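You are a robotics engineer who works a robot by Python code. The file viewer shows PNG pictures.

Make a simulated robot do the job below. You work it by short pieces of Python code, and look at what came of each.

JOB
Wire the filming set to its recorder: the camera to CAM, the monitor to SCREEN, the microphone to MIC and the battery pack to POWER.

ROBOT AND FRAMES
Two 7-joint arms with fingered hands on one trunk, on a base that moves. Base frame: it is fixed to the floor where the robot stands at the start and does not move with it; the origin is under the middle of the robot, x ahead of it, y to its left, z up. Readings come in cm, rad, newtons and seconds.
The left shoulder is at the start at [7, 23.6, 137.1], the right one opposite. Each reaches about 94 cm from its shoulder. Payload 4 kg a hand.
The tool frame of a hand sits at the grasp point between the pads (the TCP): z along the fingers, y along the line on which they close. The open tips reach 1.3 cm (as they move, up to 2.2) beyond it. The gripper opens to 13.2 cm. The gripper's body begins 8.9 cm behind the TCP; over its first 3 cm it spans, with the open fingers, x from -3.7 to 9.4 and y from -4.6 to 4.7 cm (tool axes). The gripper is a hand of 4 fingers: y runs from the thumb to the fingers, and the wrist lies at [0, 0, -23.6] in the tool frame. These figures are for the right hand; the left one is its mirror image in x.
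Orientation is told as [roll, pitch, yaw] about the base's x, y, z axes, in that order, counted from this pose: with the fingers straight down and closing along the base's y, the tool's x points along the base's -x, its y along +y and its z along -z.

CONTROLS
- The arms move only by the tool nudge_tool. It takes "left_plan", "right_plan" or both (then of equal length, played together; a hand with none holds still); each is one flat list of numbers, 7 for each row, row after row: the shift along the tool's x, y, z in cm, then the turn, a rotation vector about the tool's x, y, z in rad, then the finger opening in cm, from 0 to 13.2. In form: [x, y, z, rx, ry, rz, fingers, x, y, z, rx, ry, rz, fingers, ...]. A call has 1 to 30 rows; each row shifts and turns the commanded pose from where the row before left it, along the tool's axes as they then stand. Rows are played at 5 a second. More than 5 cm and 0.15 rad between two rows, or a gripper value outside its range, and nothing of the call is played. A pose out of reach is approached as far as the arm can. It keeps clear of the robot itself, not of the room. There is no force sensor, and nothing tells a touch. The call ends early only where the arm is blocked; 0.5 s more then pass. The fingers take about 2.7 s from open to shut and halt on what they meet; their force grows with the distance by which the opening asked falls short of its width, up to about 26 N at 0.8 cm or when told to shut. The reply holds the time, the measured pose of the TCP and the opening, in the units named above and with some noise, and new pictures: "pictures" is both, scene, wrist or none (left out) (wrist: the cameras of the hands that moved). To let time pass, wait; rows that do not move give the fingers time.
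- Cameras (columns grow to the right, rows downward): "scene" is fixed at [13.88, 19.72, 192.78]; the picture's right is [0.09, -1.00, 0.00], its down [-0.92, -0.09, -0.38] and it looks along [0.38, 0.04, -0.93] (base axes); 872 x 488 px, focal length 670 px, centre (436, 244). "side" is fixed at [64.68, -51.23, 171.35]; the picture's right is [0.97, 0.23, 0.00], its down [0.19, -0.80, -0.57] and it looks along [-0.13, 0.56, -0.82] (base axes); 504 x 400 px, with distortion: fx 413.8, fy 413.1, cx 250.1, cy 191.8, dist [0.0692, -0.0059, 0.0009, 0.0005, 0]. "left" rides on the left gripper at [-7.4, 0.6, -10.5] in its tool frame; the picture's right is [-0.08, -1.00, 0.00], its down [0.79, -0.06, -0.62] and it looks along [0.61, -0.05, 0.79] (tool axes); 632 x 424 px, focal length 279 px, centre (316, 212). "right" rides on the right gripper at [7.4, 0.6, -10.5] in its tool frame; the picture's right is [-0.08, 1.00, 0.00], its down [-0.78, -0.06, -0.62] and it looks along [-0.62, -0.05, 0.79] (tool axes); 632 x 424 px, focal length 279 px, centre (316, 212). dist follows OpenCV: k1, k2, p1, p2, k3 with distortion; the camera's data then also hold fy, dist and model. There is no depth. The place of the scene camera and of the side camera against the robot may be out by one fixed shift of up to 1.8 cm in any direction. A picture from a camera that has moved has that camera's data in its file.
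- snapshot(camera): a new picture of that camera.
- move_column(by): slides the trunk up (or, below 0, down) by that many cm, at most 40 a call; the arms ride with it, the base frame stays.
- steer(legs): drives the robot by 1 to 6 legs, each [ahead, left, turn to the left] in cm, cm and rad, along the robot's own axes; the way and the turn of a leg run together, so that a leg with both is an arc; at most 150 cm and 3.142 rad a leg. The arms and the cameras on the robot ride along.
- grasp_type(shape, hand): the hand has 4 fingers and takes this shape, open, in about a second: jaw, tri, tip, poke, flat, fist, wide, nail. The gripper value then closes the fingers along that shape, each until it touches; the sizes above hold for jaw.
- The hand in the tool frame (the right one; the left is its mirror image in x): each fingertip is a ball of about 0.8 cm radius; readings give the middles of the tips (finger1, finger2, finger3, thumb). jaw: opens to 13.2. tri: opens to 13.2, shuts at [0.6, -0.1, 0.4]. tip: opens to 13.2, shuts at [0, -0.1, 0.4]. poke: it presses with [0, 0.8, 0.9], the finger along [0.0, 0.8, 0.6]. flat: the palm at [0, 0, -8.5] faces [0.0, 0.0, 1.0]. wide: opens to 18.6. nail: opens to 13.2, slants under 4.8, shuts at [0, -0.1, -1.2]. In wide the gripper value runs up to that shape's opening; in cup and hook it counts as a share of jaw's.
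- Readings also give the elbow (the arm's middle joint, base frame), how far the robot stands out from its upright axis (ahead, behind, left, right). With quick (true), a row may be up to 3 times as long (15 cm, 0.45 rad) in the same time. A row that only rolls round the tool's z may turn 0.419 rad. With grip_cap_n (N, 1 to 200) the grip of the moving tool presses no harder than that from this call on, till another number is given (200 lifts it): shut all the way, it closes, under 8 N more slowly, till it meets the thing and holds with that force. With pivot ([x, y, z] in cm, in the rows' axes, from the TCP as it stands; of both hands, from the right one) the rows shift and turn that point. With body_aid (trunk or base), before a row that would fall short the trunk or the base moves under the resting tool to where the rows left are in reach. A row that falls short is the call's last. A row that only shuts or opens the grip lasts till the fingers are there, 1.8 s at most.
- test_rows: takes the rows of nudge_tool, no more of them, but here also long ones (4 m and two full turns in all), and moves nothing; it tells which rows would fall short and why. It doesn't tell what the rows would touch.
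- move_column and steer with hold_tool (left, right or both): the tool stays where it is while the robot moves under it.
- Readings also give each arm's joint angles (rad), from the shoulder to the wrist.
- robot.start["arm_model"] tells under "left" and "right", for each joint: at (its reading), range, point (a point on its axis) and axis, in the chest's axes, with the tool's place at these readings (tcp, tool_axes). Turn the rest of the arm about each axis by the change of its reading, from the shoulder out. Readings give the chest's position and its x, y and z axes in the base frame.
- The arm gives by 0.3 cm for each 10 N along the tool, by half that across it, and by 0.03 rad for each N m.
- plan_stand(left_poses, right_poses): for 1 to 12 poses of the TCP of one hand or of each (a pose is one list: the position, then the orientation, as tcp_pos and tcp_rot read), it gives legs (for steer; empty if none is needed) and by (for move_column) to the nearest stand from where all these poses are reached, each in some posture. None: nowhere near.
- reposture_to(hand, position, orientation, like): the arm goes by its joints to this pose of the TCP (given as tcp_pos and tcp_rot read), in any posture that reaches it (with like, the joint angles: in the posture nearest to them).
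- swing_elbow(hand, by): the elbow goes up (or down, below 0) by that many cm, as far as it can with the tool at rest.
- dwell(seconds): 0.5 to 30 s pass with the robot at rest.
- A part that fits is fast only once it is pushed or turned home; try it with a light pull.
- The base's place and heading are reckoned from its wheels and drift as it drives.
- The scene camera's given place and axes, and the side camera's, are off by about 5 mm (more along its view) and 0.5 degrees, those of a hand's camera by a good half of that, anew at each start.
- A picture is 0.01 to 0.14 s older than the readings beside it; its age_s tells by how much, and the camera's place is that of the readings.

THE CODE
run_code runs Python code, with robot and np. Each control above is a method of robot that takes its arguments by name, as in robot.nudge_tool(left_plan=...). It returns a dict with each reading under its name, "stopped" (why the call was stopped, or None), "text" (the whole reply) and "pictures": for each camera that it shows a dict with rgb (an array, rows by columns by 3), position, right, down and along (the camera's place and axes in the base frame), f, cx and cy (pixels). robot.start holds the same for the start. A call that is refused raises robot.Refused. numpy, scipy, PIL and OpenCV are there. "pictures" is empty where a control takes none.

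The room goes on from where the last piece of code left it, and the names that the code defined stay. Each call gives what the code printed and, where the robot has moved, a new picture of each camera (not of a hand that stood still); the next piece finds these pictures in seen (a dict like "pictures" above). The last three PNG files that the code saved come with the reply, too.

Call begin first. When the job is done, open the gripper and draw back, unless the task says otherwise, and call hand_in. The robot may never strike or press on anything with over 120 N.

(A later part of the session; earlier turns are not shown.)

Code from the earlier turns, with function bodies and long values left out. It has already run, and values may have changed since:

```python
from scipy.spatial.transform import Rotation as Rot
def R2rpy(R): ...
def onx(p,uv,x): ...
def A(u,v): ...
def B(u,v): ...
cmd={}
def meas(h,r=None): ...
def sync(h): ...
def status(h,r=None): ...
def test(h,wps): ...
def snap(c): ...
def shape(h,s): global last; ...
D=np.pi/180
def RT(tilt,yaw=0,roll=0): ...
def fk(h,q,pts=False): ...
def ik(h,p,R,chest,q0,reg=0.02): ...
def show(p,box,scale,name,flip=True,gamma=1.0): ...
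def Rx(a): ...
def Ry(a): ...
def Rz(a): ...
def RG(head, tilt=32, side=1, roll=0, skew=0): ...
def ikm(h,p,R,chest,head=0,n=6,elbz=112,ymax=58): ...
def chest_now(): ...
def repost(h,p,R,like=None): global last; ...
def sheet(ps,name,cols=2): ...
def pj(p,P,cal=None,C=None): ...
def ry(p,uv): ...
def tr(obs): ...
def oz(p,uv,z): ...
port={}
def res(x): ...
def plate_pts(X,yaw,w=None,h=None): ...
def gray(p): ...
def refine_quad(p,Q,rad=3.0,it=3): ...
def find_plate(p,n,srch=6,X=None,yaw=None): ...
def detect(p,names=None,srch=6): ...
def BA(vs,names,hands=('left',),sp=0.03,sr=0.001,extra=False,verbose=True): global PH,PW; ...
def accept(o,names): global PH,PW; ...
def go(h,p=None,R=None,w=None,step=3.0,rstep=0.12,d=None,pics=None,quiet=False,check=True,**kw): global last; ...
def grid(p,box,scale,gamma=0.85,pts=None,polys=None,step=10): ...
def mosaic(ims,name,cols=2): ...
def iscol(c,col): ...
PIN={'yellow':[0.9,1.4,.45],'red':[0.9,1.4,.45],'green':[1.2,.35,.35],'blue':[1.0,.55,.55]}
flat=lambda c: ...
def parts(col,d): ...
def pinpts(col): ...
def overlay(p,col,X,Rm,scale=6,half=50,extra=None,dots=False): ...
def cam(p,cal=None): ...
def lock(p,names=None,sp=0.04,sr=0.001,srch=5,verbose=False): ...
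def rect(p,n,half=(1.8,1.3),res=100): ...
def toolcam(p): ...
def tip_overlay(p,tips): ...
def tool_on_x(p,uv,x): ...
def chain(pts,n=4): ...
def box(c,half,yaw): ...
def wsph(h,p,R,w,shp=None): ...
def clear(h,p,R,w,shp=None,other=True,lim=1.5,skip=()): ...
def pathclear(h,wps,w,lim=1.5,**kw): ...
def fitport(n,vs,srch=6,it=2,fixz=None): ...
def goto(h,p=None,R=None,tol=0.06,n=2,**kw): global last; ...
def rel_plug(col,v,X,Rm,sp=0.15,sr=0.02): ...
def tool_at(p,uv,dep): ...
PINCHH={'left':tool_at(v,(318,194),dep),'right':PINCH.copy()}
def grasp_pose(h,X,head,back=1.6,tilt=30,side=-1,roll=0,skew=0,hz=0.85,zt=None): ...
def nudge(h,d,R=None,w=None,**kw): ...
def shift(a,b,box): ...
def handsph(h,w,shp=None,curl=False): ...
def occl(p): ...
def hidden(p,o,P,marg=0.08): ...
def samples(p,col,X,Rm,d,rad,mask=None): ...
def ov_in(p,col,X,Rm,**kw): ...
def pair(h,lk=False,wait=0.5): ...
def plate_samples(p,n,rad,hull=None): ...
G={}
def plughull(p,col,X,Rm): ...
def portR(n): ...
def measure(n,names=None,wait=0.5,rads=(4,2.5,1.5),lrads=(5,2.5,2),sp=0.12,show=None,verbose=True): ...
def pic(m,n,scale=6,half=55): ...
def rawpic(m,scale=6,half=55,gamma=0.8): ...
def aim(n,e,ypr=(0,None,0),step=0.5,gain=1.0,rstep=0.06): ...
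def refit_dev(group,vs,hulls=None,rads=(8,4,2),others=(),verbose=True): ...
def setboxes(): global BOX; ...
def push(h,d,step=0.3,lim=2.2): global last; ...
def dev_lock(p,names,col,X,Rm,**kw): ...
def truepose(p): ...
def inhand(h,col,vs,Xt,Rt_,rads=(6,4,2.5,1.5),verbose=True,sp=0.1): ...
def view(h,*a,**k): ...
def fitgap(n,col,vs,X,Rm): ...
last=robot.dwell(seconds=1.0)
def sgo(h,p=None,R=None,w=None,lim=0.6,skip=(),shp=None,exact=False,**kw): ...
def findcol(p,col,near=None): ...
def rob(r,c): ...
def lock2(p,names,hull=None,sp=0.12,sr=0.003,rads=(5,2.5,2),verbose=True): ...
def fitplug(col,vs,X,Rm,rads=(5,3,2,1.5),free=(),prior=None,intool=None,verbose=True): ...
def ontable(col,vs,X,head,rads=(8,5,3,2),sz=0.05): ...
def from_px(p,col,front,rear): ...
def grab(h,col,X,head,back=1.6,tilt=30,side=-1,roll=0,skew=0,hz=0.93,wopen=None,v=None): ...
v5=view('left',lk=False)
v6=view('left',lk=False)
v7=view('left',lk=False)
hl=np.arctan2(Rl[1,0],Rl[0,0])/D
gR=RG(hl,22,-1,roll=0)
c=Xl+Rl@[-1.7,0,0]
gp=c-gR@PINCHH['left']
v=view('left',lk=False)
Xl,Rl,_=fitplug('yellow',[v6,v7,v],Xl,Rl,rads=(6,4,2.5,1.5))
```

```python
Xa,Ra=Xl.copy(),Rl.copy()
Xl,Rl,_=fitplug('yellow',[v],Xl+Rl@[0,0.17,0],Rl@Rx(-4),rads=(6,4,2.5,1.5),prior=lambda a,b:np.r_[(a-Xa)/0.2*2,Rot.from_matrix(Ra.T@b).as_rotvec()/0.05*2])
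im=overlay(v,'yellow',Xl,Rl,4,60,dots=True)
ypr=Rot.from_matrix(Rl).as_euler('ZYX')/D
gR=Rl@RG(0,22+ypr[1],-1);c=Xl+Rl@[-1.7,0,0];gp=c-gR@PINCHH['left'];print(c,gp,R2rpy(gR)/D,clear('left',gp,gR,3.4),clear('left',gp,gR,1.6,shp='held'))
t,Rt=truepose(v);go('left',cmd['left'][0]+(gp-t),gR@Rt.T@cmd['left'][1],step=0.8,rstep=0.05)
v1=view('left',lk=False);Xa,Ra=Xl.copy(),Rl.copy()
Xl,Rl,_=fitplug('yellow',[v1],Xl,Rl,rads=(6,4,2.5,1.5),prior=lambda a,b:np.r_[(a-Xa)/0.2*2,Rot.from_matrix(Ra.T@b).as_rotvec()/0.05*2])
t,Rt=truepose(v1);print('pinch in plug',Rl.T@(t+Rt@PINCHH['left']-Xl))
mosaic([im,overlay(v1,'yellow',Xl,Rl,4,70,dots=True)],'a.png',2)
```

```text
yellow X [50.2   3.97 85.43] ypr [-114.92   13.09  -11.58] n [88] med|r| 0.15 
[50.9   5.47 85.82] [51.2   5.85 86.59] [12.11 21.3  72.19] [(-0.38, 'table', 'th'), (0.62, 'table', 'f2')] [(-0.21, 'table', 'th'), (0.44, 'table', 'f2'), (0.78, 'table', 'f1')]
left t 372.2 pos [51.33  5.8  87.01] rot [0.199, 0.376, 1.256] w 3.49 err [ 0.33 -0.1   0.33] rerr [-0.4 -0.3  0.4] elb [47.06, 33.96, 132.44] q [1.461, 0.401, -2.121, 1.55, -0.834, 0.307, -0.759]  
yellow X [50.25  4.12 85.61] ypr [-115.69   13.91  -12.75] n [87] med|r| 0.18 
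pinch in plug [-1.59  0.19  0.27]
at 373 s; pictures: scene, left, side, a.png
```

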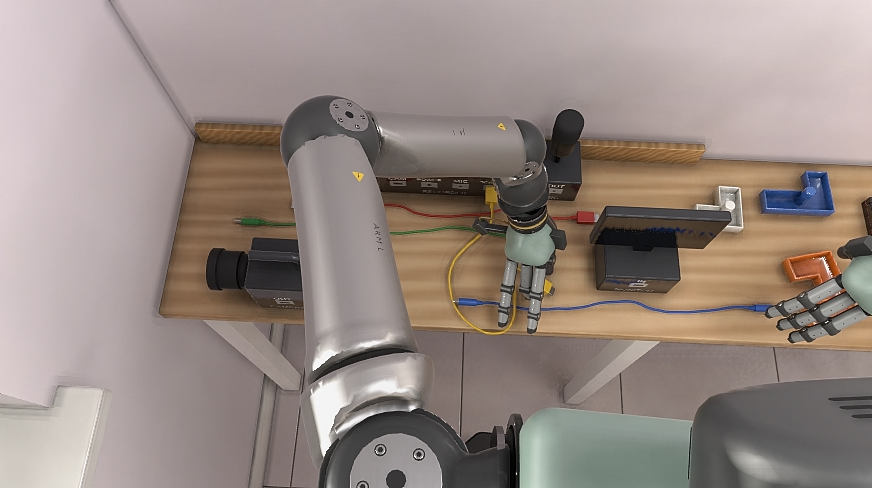

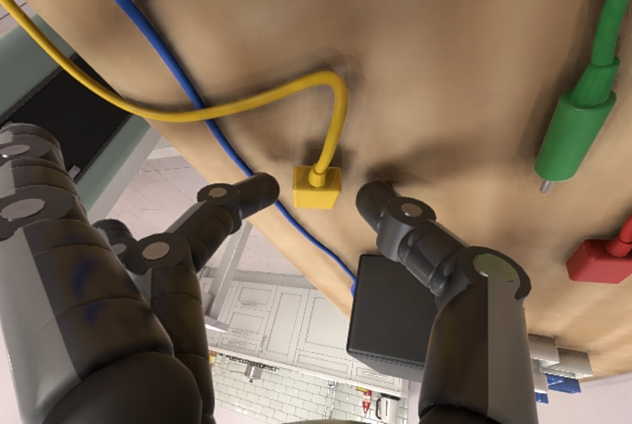

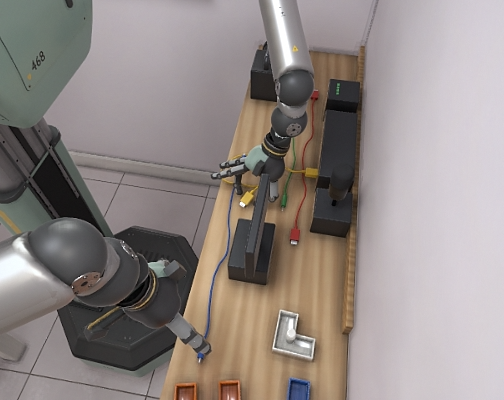

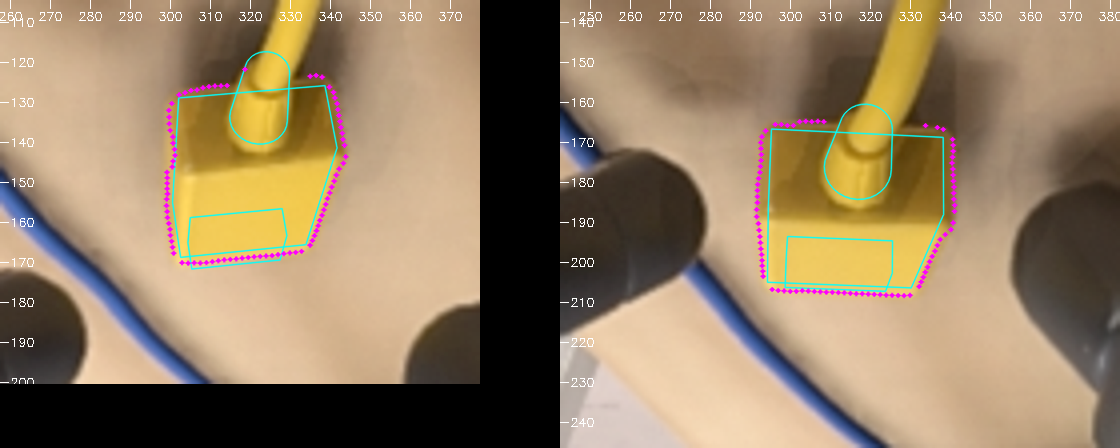

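```python
go('left',w=2.4,quiet=True);v2=view('left',lk=False)
go('left',w=0,quiet=True);v3=view('left',lk=False);t,Rt=truepose(v1)
G.update(h='left',col='yellow',X=Rt.T@(Xl-t),R=Rt.T@Rl,back=1.6,names=['mon'])
nudge('left',(0,0,3),step=0.8);v4=view('left',lk=False);print(last['left_fingertips'])
G['X'],G['R']=inhand('left','yellow',[v4],G['X'],G['R'],rads=(8,6,4,2.5,1.5))
mosaic([grid(p,(260,140,380,250),4) for p in (v2,v3)]+[ov_in(v4,'yellow',G['X'],G['R'],scale=4,half=60)],'b.png',3)
```

```text
left t 377.4 pos [51.28  5.88 89.59] rot [0.208, 0.374, 1.258] w 1.7 err [ 0.28 -0.02 -0.09] rerr [-0.2  0.2  0.3] elb [47.46, 35.19, 134.01] q [1.515, 0.417, -2.121, 1.606, -0.85, 0.328, -0.723]  
[[-2.35, 7.78, 0.35], [0.02, 1.66, 0.43], [2.27, 7.66, 0.36], [-0.02, -1.67, 0.26]]
tip [50.02  3.58 88.08] ypr [-114.92   15.37  -10.86] pinch in plug [-1.38  0.06  0.06] n [84]
at 378 s; pictures: scene, left, side, b.png
```

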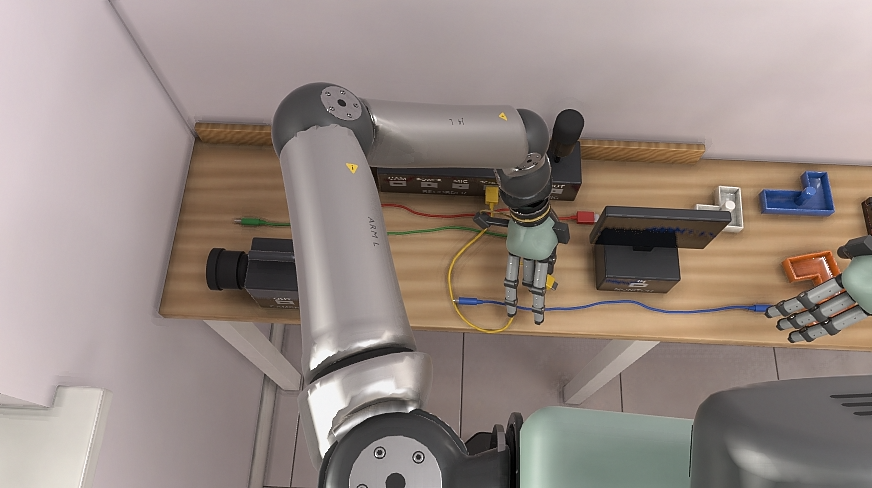

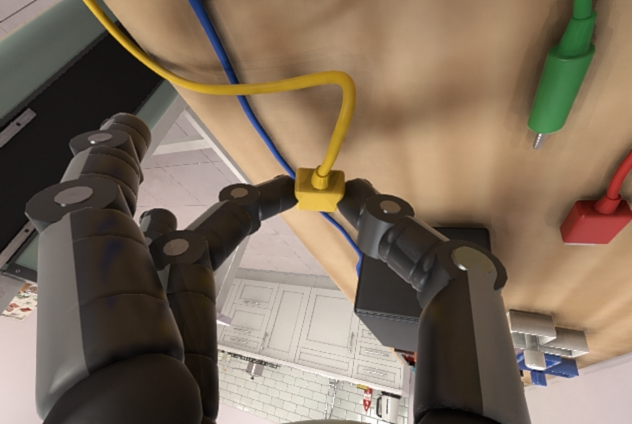

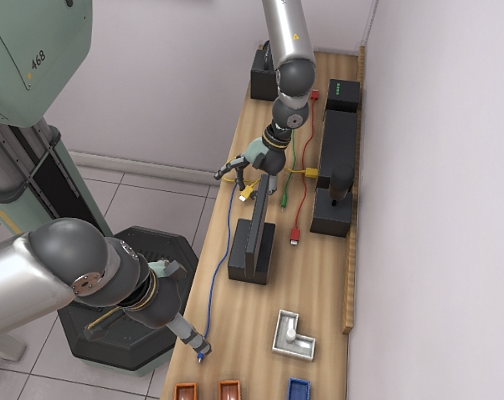

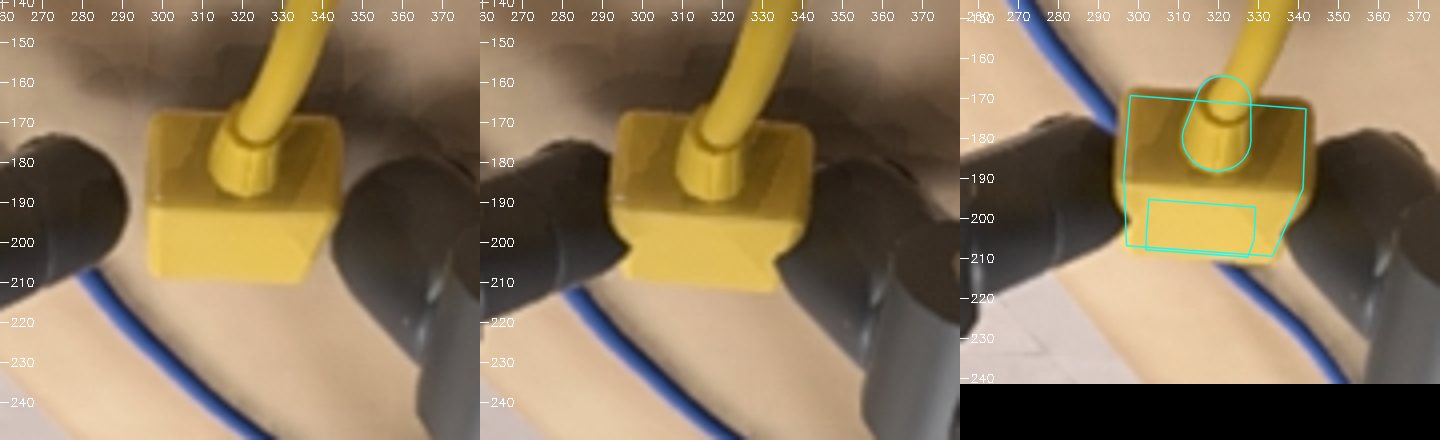

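```python
wps=[((45,0,90),RG(-80,30,-1)),((43,-8,90),RG(-40,32,-1)),((45,-9.9,89.7),RG(2.7,33,-1)),((49.5,-9.7,89.5),RG(2.7,33,-1))]
print(pathclear('left',wps,1.7,shp='held',lim=2));r=test('left',wps)
```

```text
[(0.4, 'mon', 'th'), (0.44, 'mon', 'f2'), (0.62, 'mon', 'f3'), (1.86, 'table', 'f1')]
7 every row is in reach
left fingertips at the last pose, as now bent (base frame): [[48.4, -17.6, 87.8], [50.0, -11.3, 89.0], [52.2, -17.3, 90.3], [49.8, -8.0, 89.1]]
at 378 s; pictures: scene, side
```

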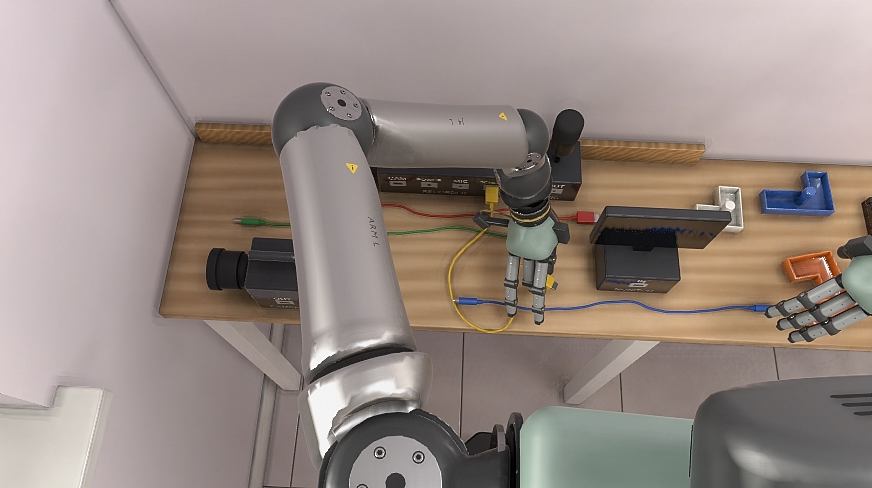

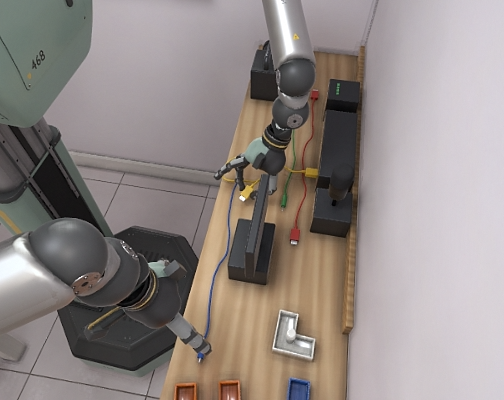

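```python
def measure(n,names=None,wait=0.5,rads=(4,2.5,1.5),lrads=(5,2.5,2),sp=0.12,sr=0.003,verbose=True):
    h,col=G['h'],G['col']
    p=view(h,lk=False,wait=wait)
    G['X'],G['R']=inhand(h,col,[p],G['X'],G['R'],rads=rads,verbose=False)
    t,R=p['hold'];hull=plughull(p,col,t+R@G['X'],R@G['R'])
    lock2(p,names or G['names'],hull,sp=sp,sr=sr,rads=lrads,verbose=verbose)
    t,R=truepose(p);p['hold']=(t,R)
    Xw,Rw=t+R@G['X'],R@G['R'];Rp=portR(n)
    m=dict(p=p,X=Xw,R=Rw,tip=Xw+Rw[:,0]*PIN[col][0],t=t,Rt=R,time=last['time_s'])
    m['e']=Rp.T@(m['tip']-port[n]);m['front']=Rp.T@(Xw-port[n]);m['ypr']=Rot.from_matrix(Rp.T@Rw).as_euler('ZYX')/D;m['pinch']=Rp.T@(t+R@PINCHH[h]-port[n]);m['lag']=Rp.T@(meas(h)[0]-cmd[h][0])
    G['m']=m
    if verbose: print('t %.1f tip'%m['time'],m['e'],'front',m['front'],'ypr',np.round(m['ypr'],1),'pinch in plug',G['R'].T@(PINCHH[h]-G['X']),'n',len(p['ss']),'w',last[h+'_width'],'lag',m['lag'])
    return m
def track(rads=(8,5,3,2)):
    p=view(G['h'],lk=False,wait=0);G['X'],G['R']=inhand(G['h'],G['col'],[p],G['X'],G['R'],rads=rads);return p
for p,R in wps[:3]:
    go('left',p,R,step=2);track()
m=measure('mon',rads=(6,4,2.5,1.5),lrads=(7,4,2));mosaic([pic(m,'mon'),rawpic(m)],'b.png')
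```

```text
left t 379.7 pos [45.12 -0.01 89.91] rot [0.006, 0.52, 1.753] w 1.7 err [ 0.12 -0.01 -0.09] rerr [0.2 0.3 0.3] elb [42.49, 41.74, 128.47] q [1.311, 0.642, -2.007, 2.086, -0.567, -0.393, -0.248]  
tip [45.79 -2.79 88.79] ypr [-78.18   8.22   1.13] pinch in plug [-1.41  0.02  0.09] n [83]
left t 381.5 pos [43.22 -8.12 89.9 ] rot [0.006, 0.554, 2.45] w 1.69 err [ 0.22 -0.12 -0.1 ] rerr [-0.1  0.4  0.2] elb [44.49, 29.8, 120.29] q [1.082, 0.278, -1.84, 2.073, -0.963, -1.065, 0.756]  
tip [45.37 -9.73 88.79] ypr [-38.24   5.99   1.25] pinch in plug [-1.37  0.02  0.08] n [85]
left t 383.8 pos [45.22 -9.96 89.63] rot [-0.005, 0.57, -3.094] w 1.65 err [ 0.22 -0.06 -0.07] rerr [0.2 0.4 0.2] elb [44.98, 6.95, 130.8] q [1.419, -0.407, -2.162, 1.735, -1.47, -0.667, 2.358]  
tip [47.9  -9.68 88.67] ypr [4.76 4.32 1.48] pinch in plug [-1.31  0.03  0.07] n [86]
  lock {'mon': 34} dv [-0.05  0.04  0.01] [0.   0.   0.03] med 0.08
t 384.3 tip [-3.49 -0.06 -0.15] front [-4.34 -0.09 -0.09] ypr [2.3 4.1 1.7] pinch in plug [-1.32  0.02  0.08] n 79 w 1.66 lag [ 0.2  -0.1  -0.08]
at 385 s; pictures: scene, left, side, b.png
```

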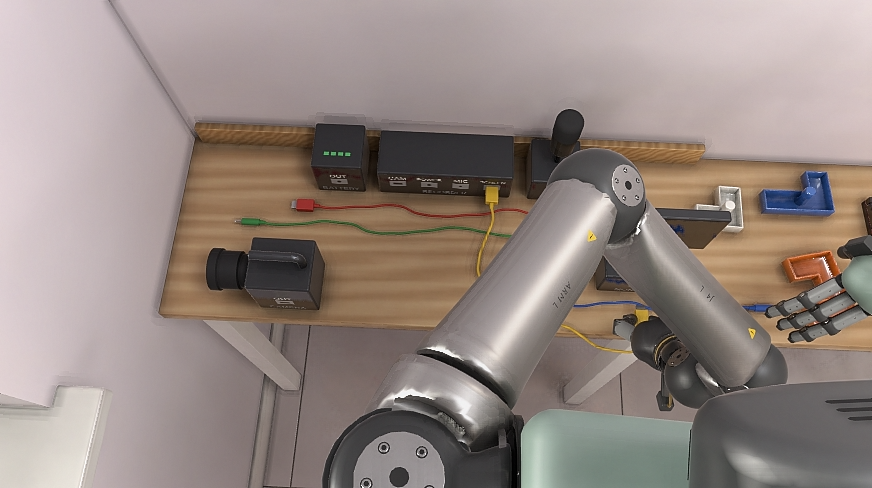

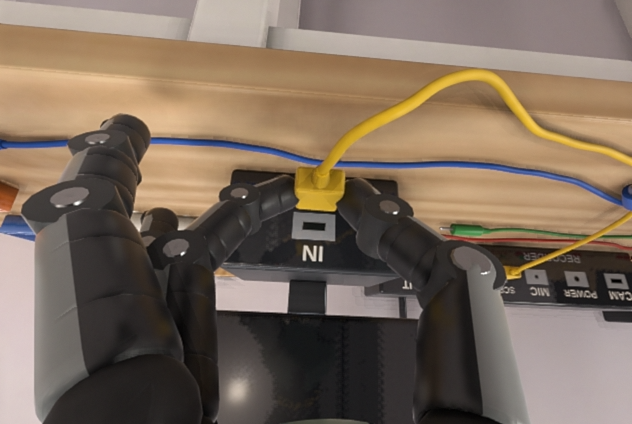

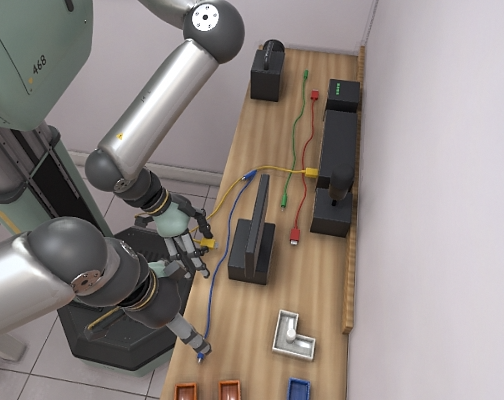

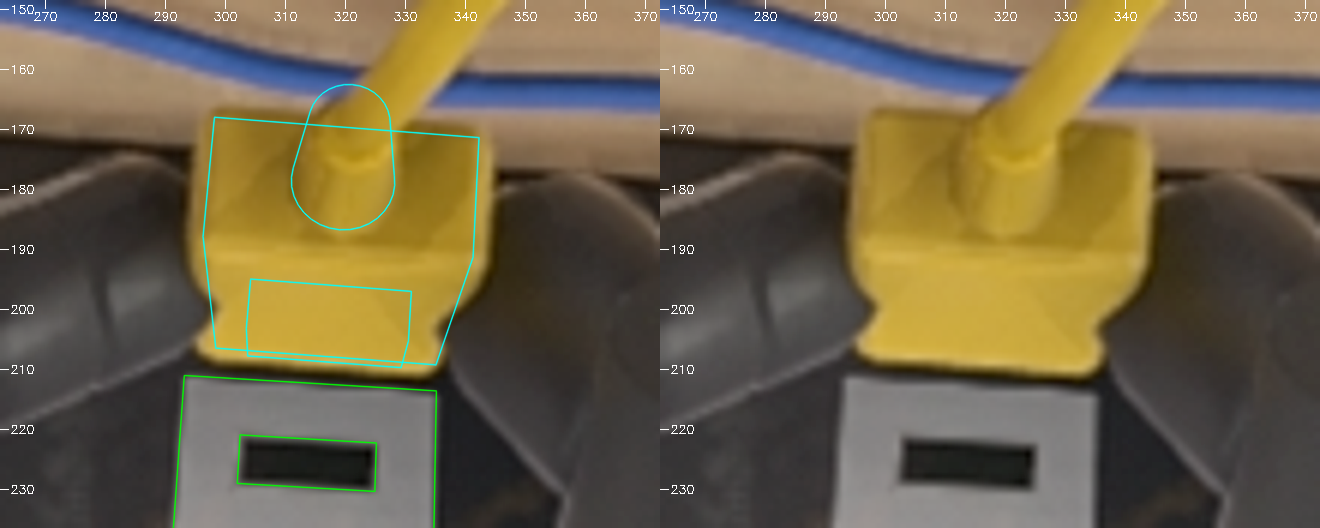

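```python
last=robot.steer(legs=[[-2,-10,0]],hold_tool='left');print(last['robot x, y, heading'],last['stopped']);status('left');sync('left');sync('right')
m=measure('mon',rads=(4,2.5,1.5),lrads=(9,5,2.5,2),sp=0.4,sr=0.005);mosaic([pic(m,'mon'),rawpic(m)],'b.png')
```

```text
[5.51, -10.51, 0.011] None
left t 387.6 pos [45.22 -9.97 89.64] rot [-0.004, 0.569, -3.094] w 1.66 err [ 0.22 -0.07 -0.06] rerr [0.2 0.4 0.2] elb [46.43, 4.86, 132.53] q [1.491, -0.175, -2.244, 1.997, -1.412, -0.778, 2.381]  
  lock {'mon': 34} dv [-0.07  0.05  0.01] [-0.01 -0.01  0.  ] med 0.11
t 388.1 tip [-3.49  0.01 -0.15] front [-4.34 -0.03 -0.08] ypr [2.7 4.2 1.8] pinch in plug [-1.32  0.01  0.08] n 75 w 1.66 lag [-0.02  0.02  0.  ]
at 388 s; pictures: scene, right, side, b.png
```

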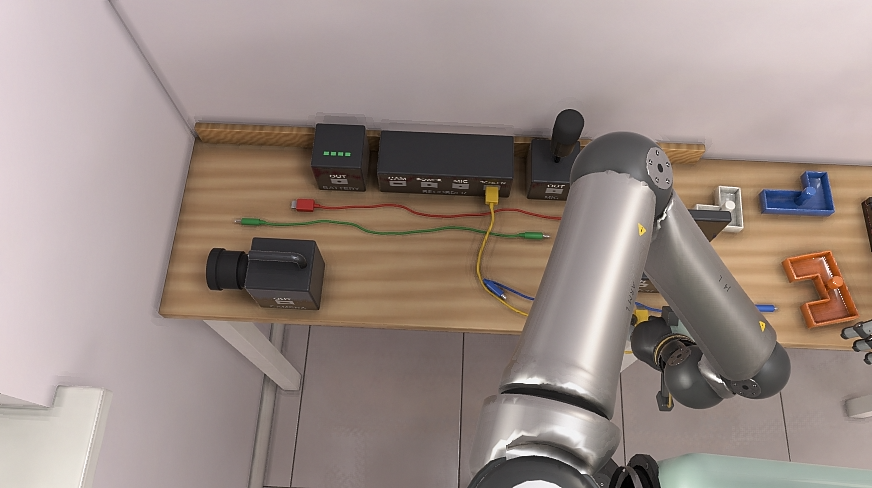

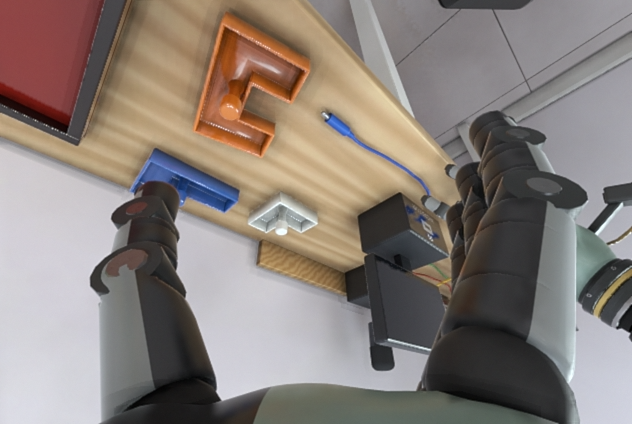

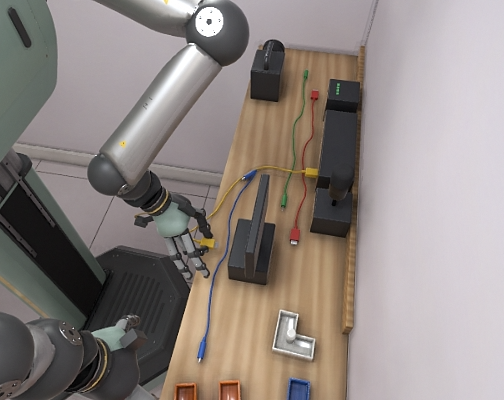

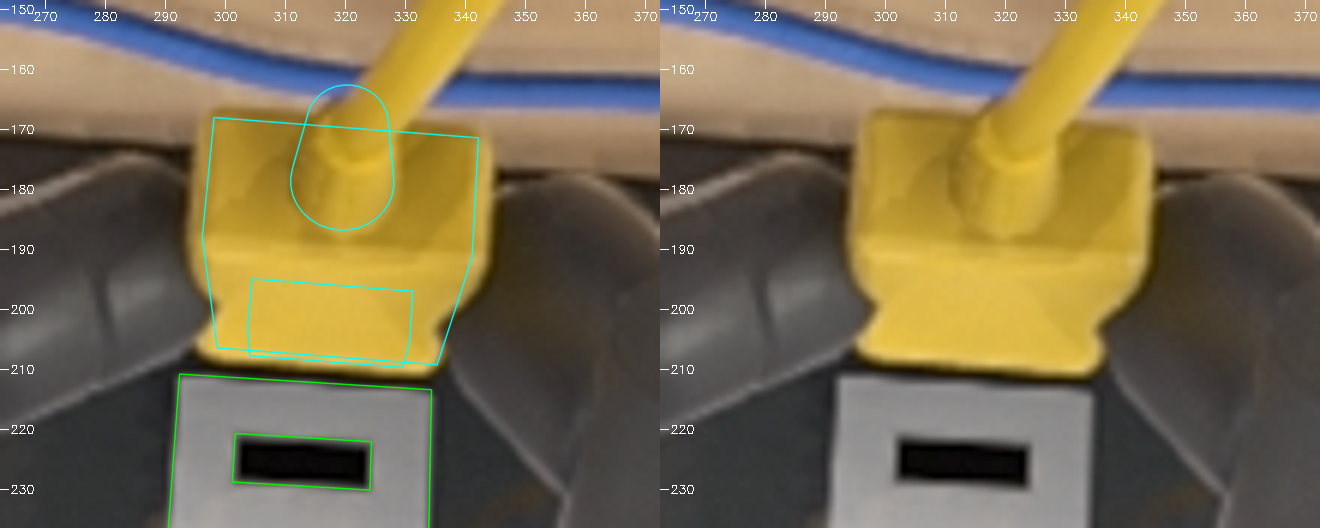

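```python
sgo('right',(52,-30,112),RG(90,20));ra=view('right',lk=False)
sgo('right',(56.6,-17,113),RG(92.7,20),w=7);rb=view('right',lk=False)
mosaic([grid(ra,(200,100,500,400),3,0.7,step=20),grid(rb,(180,30,480,330),3,0.7,step=20)],'a.png')
```

```text
right t 389.8 pos [ 52.   -29.72 112.06] rot [0.001, -0.351, 1.573] w 13.16 err [0.   0.28 0.06] rerr [0.1 0.1 0.1] elb [32.88, -62.1, 140.52] q [1.775, 1.03, -1.658, 2.082, -1.281, 0.3, -0.456]  
right t 392.0 pos [ 56.51 -16.87 112.97] rot [0.003, -0.351, 1.615] w 7.33 err [-0.09  0.13 -0.03] rerr [ 0.1  0.2 -0.1] elb [41.86, -52.03, 141.87] q [1.773, 0.634, -1.641, 1.859, -1.237, 0.295, -0.318]
at 393 s; pictures: scene, right, side, a.png
```

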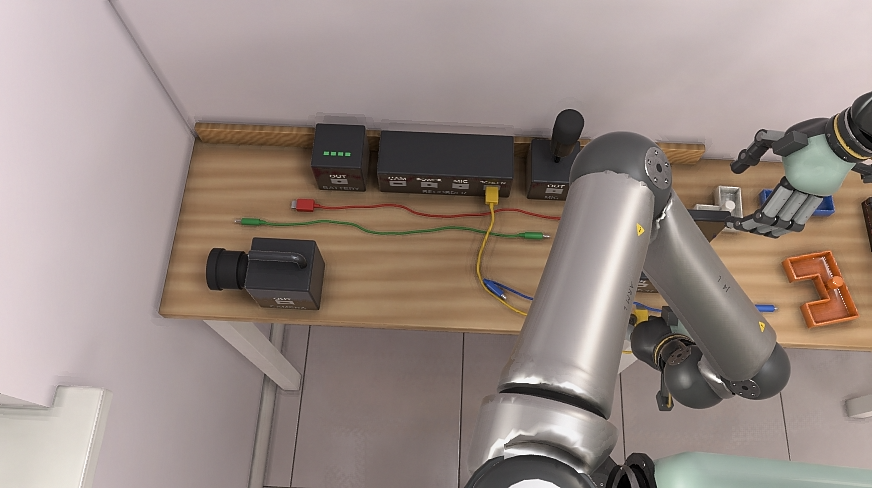

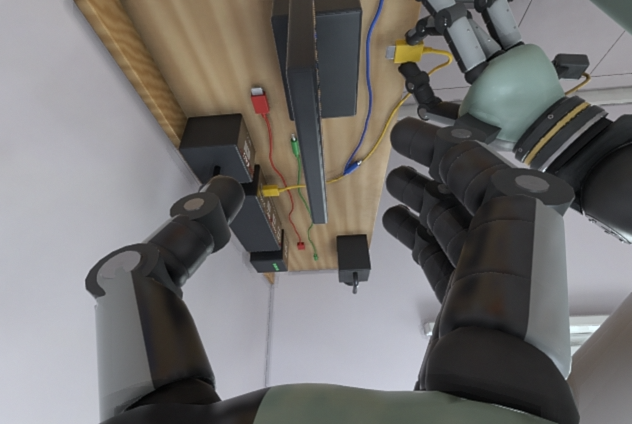

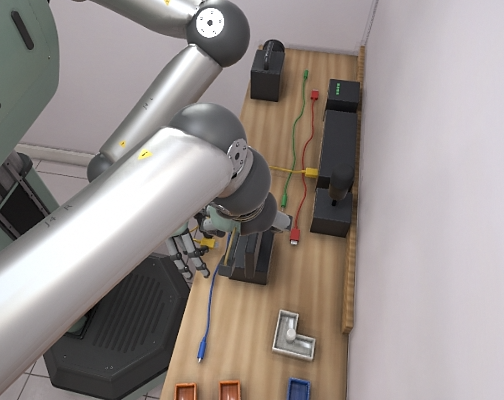

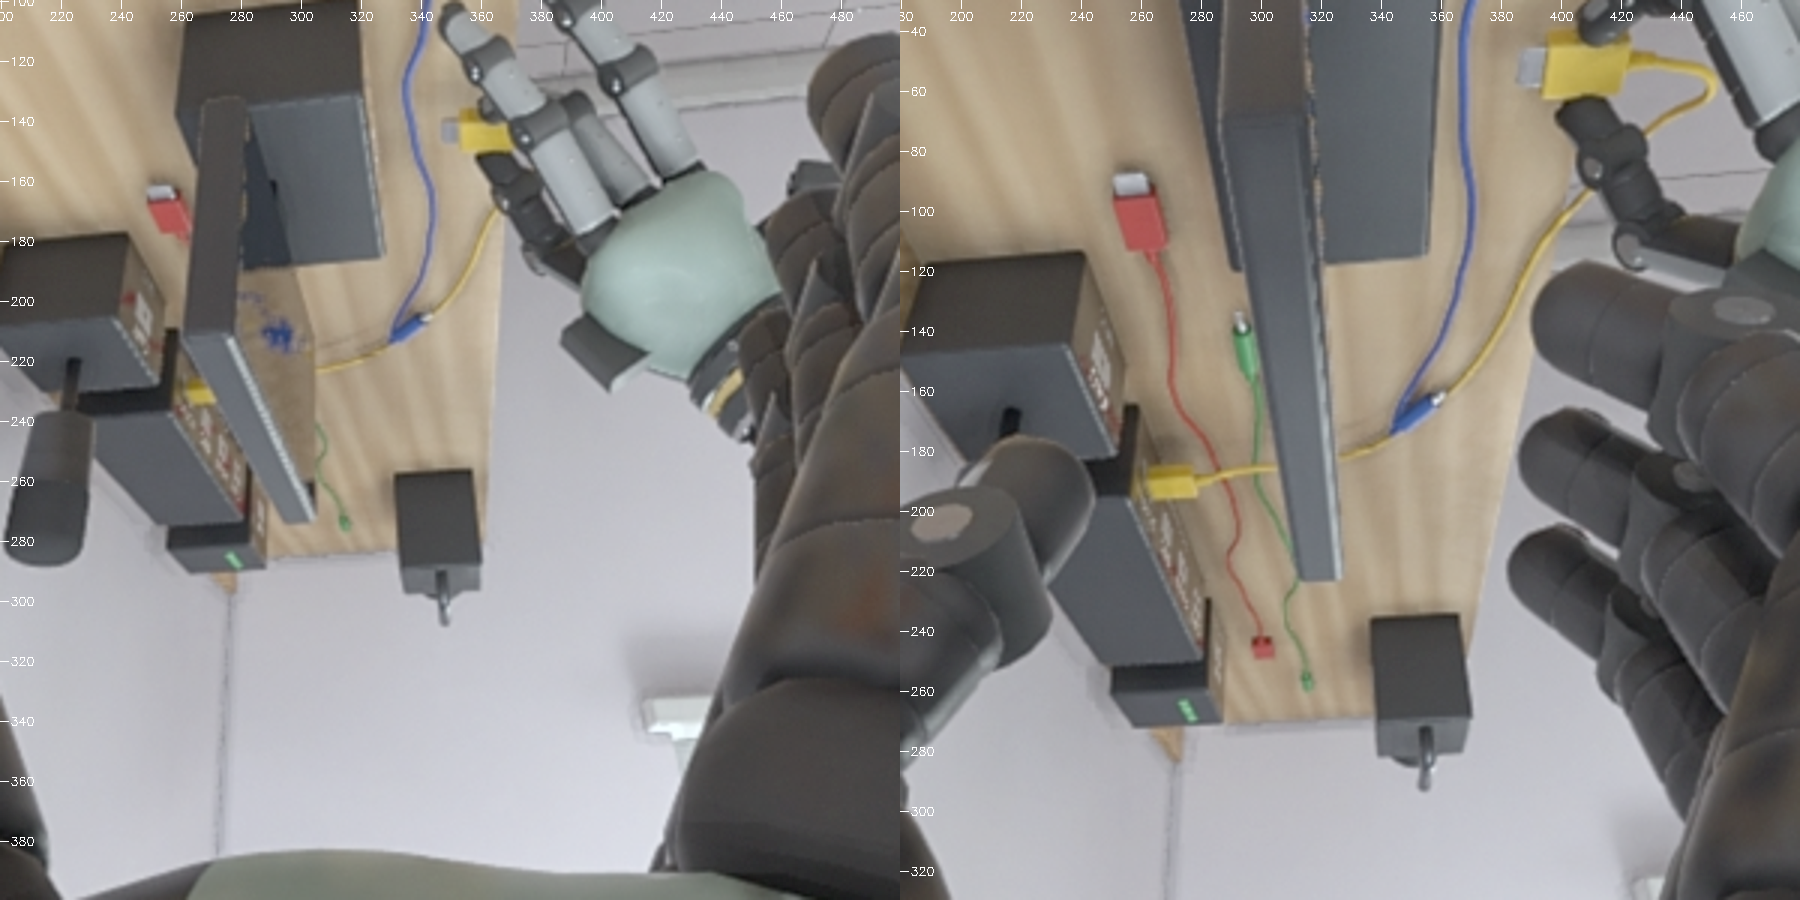

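```python
C_=[tr([(ra,a),(rb,b)]) for a,b in (((261,211),(287,70)),((277,211),(315,68)),((294,274),(312,223)),((304,274),(327,223)))]
for X,r in C_: print(X,r.ravel(),portR('mon').T@(X-port['mon']))
top=np.mean([X for X,r in C_],0);print(top)
rb['hold']=G['m']['p']['hold'];mosaic([overlay(rb,'yellow',G['m']['X'],G['m']['R'],8,40)],'a.png',1)
```

```text
[ 58.08 -17.9  104.96] [-0.27 -0.06  0.44  0.16] [ 6.32 -8.61 16.11]
[ 56.48 -18.08 105.17] [-0.25 -0.08  0.41  0.18] [ 4.71 -8.71 16.33]
[ 57.31  -0.32 105.09] [-0.43 -0.24  0.57  0.33] [ 6.37  9.   16.25]
[ 55.72  -0.66 105.32] [-0.06 -0.04  0.09  0.06] [ 4.76  8.73 16.47]
[ 56.9   -9.24 105.14]
at 393 s; pictures: a.png
```

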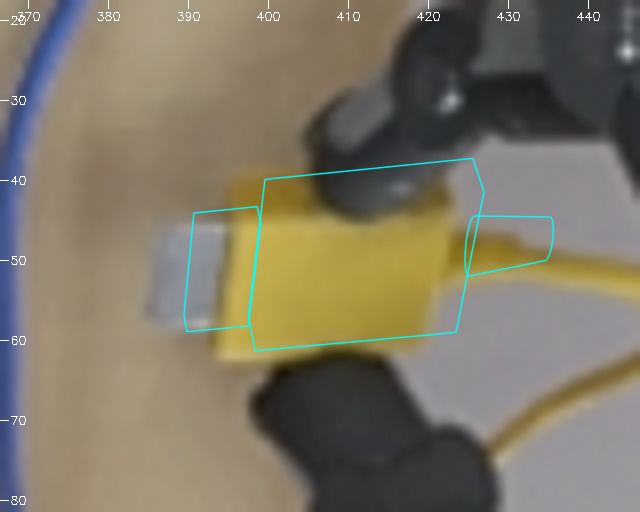

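```python
R=RG(92.7,8);c=np.array([56.95,-10.5,103.4]);tp=c-R@PINCHH['right']
sgo('right',tp+[0,0,6],R,w=4.5,exact=True);sgo('right',tp,skip=('screen',),step=1.5,exact=True)
rc=view('right',lk=False)
go('right',w=2.3,quiet=True);rd=view('right',lk=False)
sheet([rc,rd],'a.png')
```

```text
right t 396.3 pos [ 56.89 -10.54 109.88] rot [0.003, -0.143, 1.62] w 4.54 err [0.04 0.03 0.01] rerr [0.2 0.2 0.1] elb [45.41, -41.27, 145.78] q [1.861, 0.29, -1.831, 1.703, -1.215, 0.283, -0.178]  
right t 399.9 pos [ 57.02 -10.67 103.93] rot [0.004, -0.139, 1.617] w 4.54 err [ 0.17 -0.1   0.06] rerr [-0.   0.2 -0. ] elb [46.36, -40.62, 142.21] q [1.758, 0.276, -1.883, 1.677, -1.154, 0.178, -0.197]
at 402 s; pictures: scene, right, side, a.png
```

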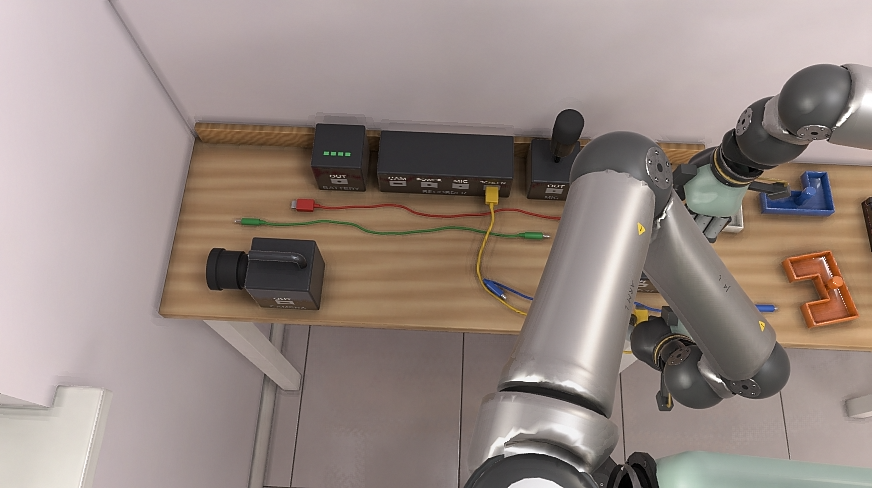

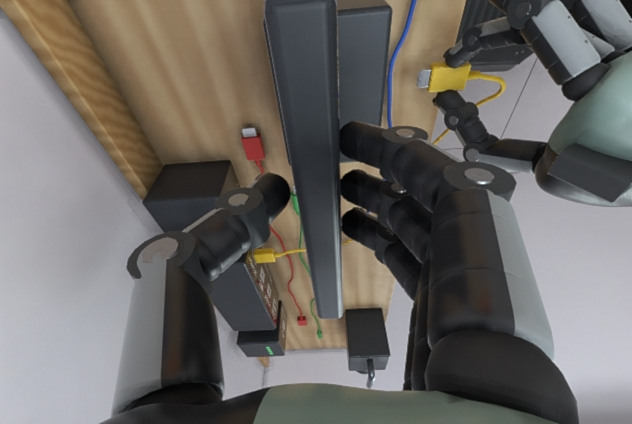

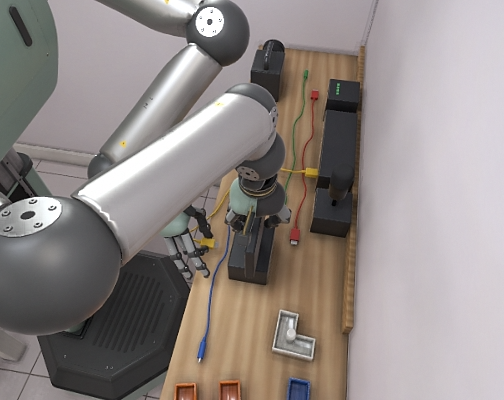

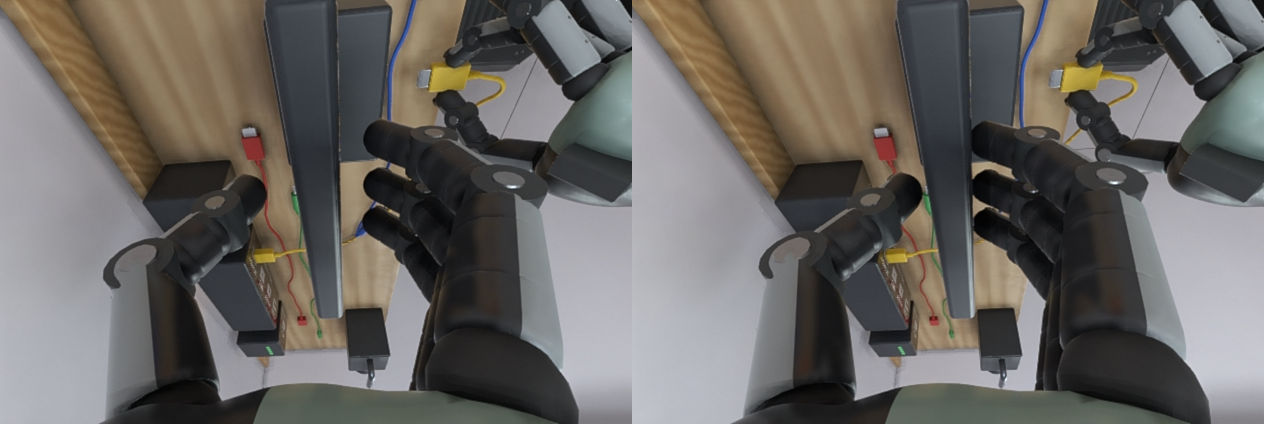

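```python
nudge('right',(-0.12,0,0),quiet=True)
go('right',w=0,grip_cap_n=20,quiet=True);last=robot.dwell(seconds=0.8);status('right')
push('right',(0,0,-0.6));last=robot.dwell(seconds=0.8);status('right')
m=measure('mon')
aim('mon',(-1.3,0,0.08),(0,-2,0.5),step=1);m=measure('mon')
for i in range(2):
    aim('mon',(-0.6,0,0.08),(0,-2,0.5),gain=0.8);m=measure('mon')
rd=view('right',lk=False,wait=0)
mosaic([pic(m,'mon'),grid(rd,(360,30,470,118),6,0.8)],'b.png')
```

```text
right t 405.3 pos [ 56.76 -10.52 103.83] rot [0.006, -0.141, 1.617] w 1.44 err [ 0.03  0.05 -0.04] rerr [ 0.1  0.3 -0. ] elb [46.36, -40.62, 142.21] q [1.756, 0.276, -1.881, 1.681, -1.154, 0.178, -0.194]  
right t 406.7 pos [ 56.83 -10.59 103.82] rot [0.003, -0.144, 1.616] w 1.51 err [ 0.1  -0.02  0.55] rerr [ 0.2  0.2 -0.1] elb [46.44, -40.67, 141.99] q [1.752, 0.276, -1.883, 1.676, -1.152, 0.178, -0.199]  
  lock {'mon': 34} dv [-0.12 -0.12 -0.08] [-0.05  0.07 -0.06] med 0.10
t 407.2 tip [-3.39 -0.02 -0.16] front [-4.23 -0.04 -0.1 ] ypr [1.7 4.  1.5] pinch in plug [-1.37  0.05  0.09] n 72 w 1.69 lag [0.08 0.14 0.05]
  lock {'mon': 25} dv [-0.12 -0.08  0.06] [-0.03 -0.02 -0.04] med 0.11
t 408.8 tip [-1.36 -0.01  0.03] front [-2.21 -0.02  0.01] ypr [ 0.9 -1.3  1.2] pinch in plug [-1.32  0.04  0.08] n 76 w 1.69 lag [ 0.07 -0.05 -0.21]
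  lock {'mon': 22} dv [-0.09 -0.11  0.15] [-0.01 -0.08 -0.06] med 0.11
t 410.9 tip [-0.89 -0.05  0.03] front [-1.74 -0.05  0.  ] ypr [ 0.  -1.8  0.4] pinch in plug [-1.29  0.04  0.07] n 79 w 1.69 lag [-0.02  0.03  0.01]
  lock {'mon': 19} dv [-0.05  0.03  0.  ] [-0.01  0.    0.02] med 0.16
t 412.2 tip [-0.58 -0.05  0.07] front [-1.43 -0.05  0.05] ypr [-0.4 -1.4  0.7] pinch in plug [-1.31  0.05  0.08] n 75 w 1.69 lag [-0.07  0.03  0.1 ]
at 412 s; pictures: scene, right, left, side, b.png
```

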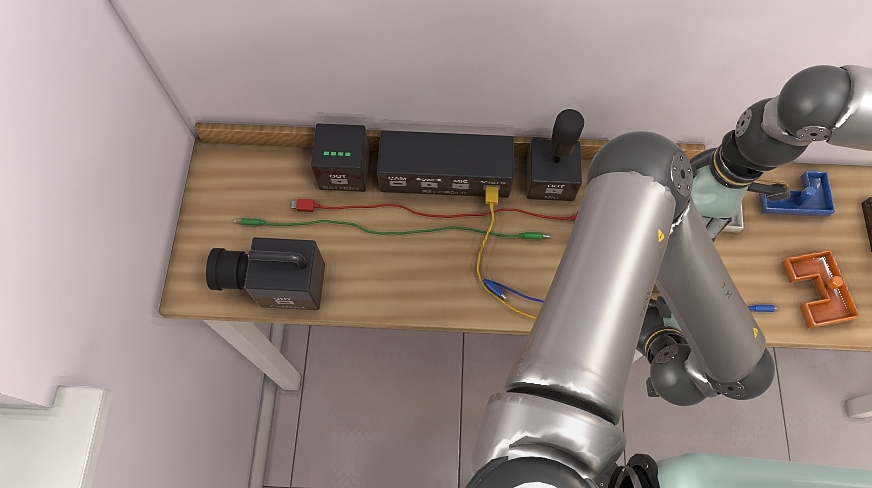

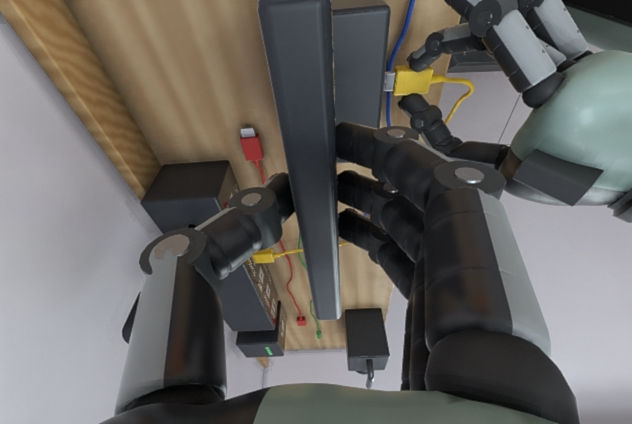

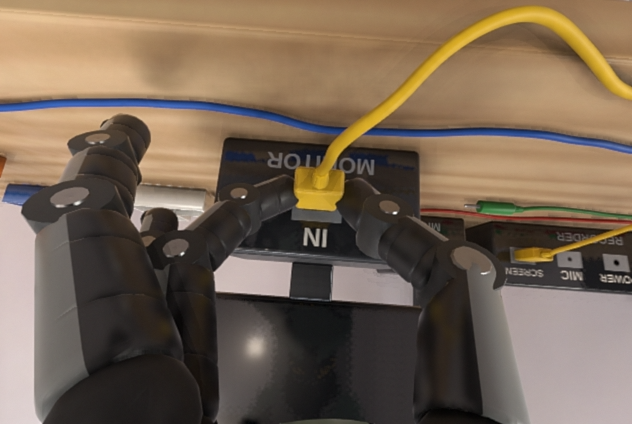

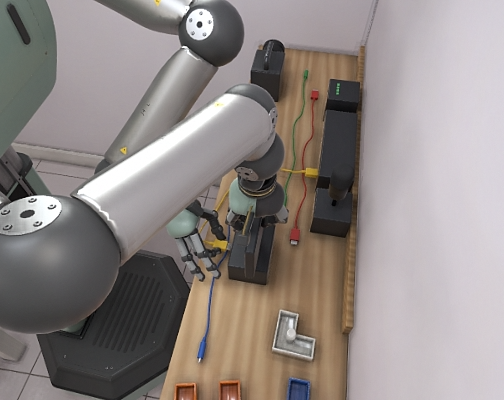

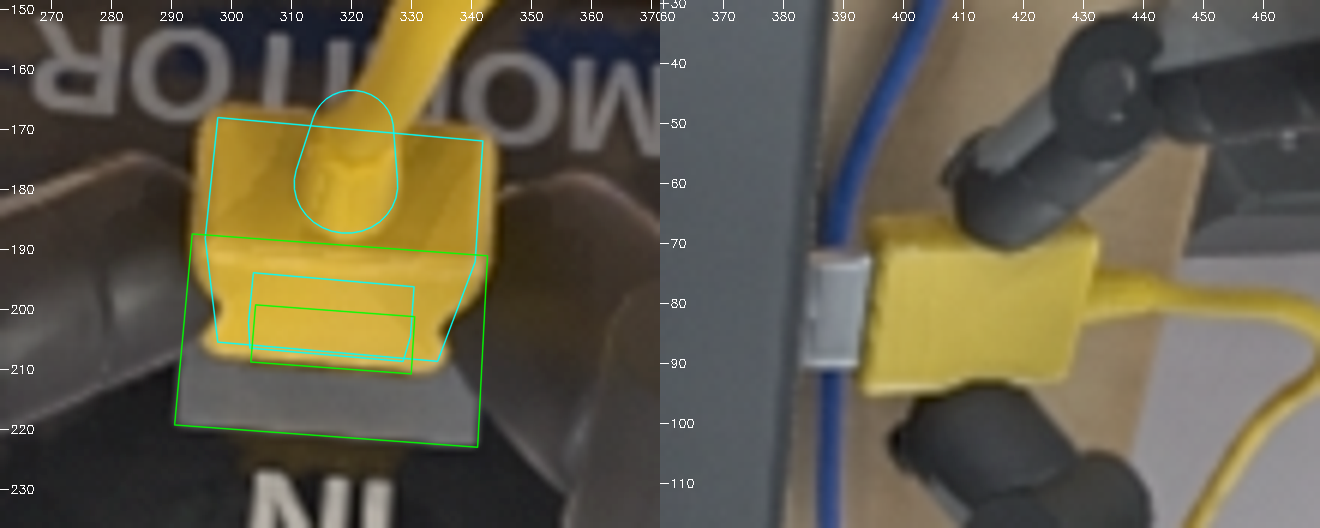

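```python
aim('mon',(-0.3,0,0.09),(None,None,None));m=measure('mon');ims=[]
for i in range(5):
    push('left',portR('mon')@[0.25,0,0]);m=measure('mon');rd=view('right',lk=False,wait=0);ims+=[rawpic(m,3),grid(rd,(350,35,460,123),3,0.8)]
    if m['lag'][0]<-0.55: break
mosaic(ims,'b.png',4)
```

```text
lock {'mon': 18} dv [-0.06 -0.09  0.04] [-0.03 -0.01 -0.04] med 0.12
t 413.3 tip [-0.29  0.06  0.12] front [-1.14  0.06  0.1 ] ypr [ 0.3 -1.1  0.2] pinch in plug [-1.31  0.03  0.08] n 73 w 1.69 lag [ 0.06 -0.11  0.  ]
  lock {'mon': 16} dv [-0.08 -0.12 -0.08] [-0.04  0.05 -0.06] med 0.14
t 414.3 tip [-0.12  0.07  0.12] front [-0.97  0.06  0.11] ypr [ 0.3 -0.8  0.7] pinch in plug [-1.26  0.03  0.08] n 80 w 1.7 lag [ 0.03 -0.05  0.  ]
  lock {'mon': 16} dv [0.   0.01 0.02] [-0.01 -0.01  0.  ] med 0.13
t 415.5 tip [0.04 0.04 0.11] front [-0.81  0.02  0.09] ypr [ 1.5 -1.2  1.7] pinch in plug [-1.2   0.08  0.02] n 80 w 1.73 lag [-0.15  0.11 -0.08]
  lock {'mon': 15} dv [-0.02  0.04 -0.1 ] [-0.01  0.06  0.02] med 0.10
t 416.6 tip [ 0.09 -0.12  0.11] front [-0.76 -0.1   0.09] ypr [-1.3 -1.2  1.6] pinch in plug [-1.18  0.16  0.02] n 79 w 1.74 lag [-0.13 -0.03  0.01]
  lock {'mon': 14} dv [-0.02 -0.   -0.11] [-0.01  0.06  0.  ] med 0.12
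t 417.4 tip [ 0.09 -0.05  0.12] front [-0.76 -0.03  0.12] ypr [-1.1 -0.1  1.2] pinch in plug [-1.17  0.16  0.03] n 76 w 1.78 lag [-0.32 -0.03  0.06]
  lock {'mon': 15} dv [ 0.   -0.02  0.02] [-0.01 -0.01 -0.01] med 0.14
t 418.4 tip [ 0.29 -0.13  0.1 ] front [-0.56 -0.11  0.09] ypr [-1.3 -0.8  1.3] pinch in plug [-1.14  0.17  0.01] n 81 w 1.75 lag [-0.48 -0.02 -0.08]
at 418 s; pictures: scene, left, side, b.png
```

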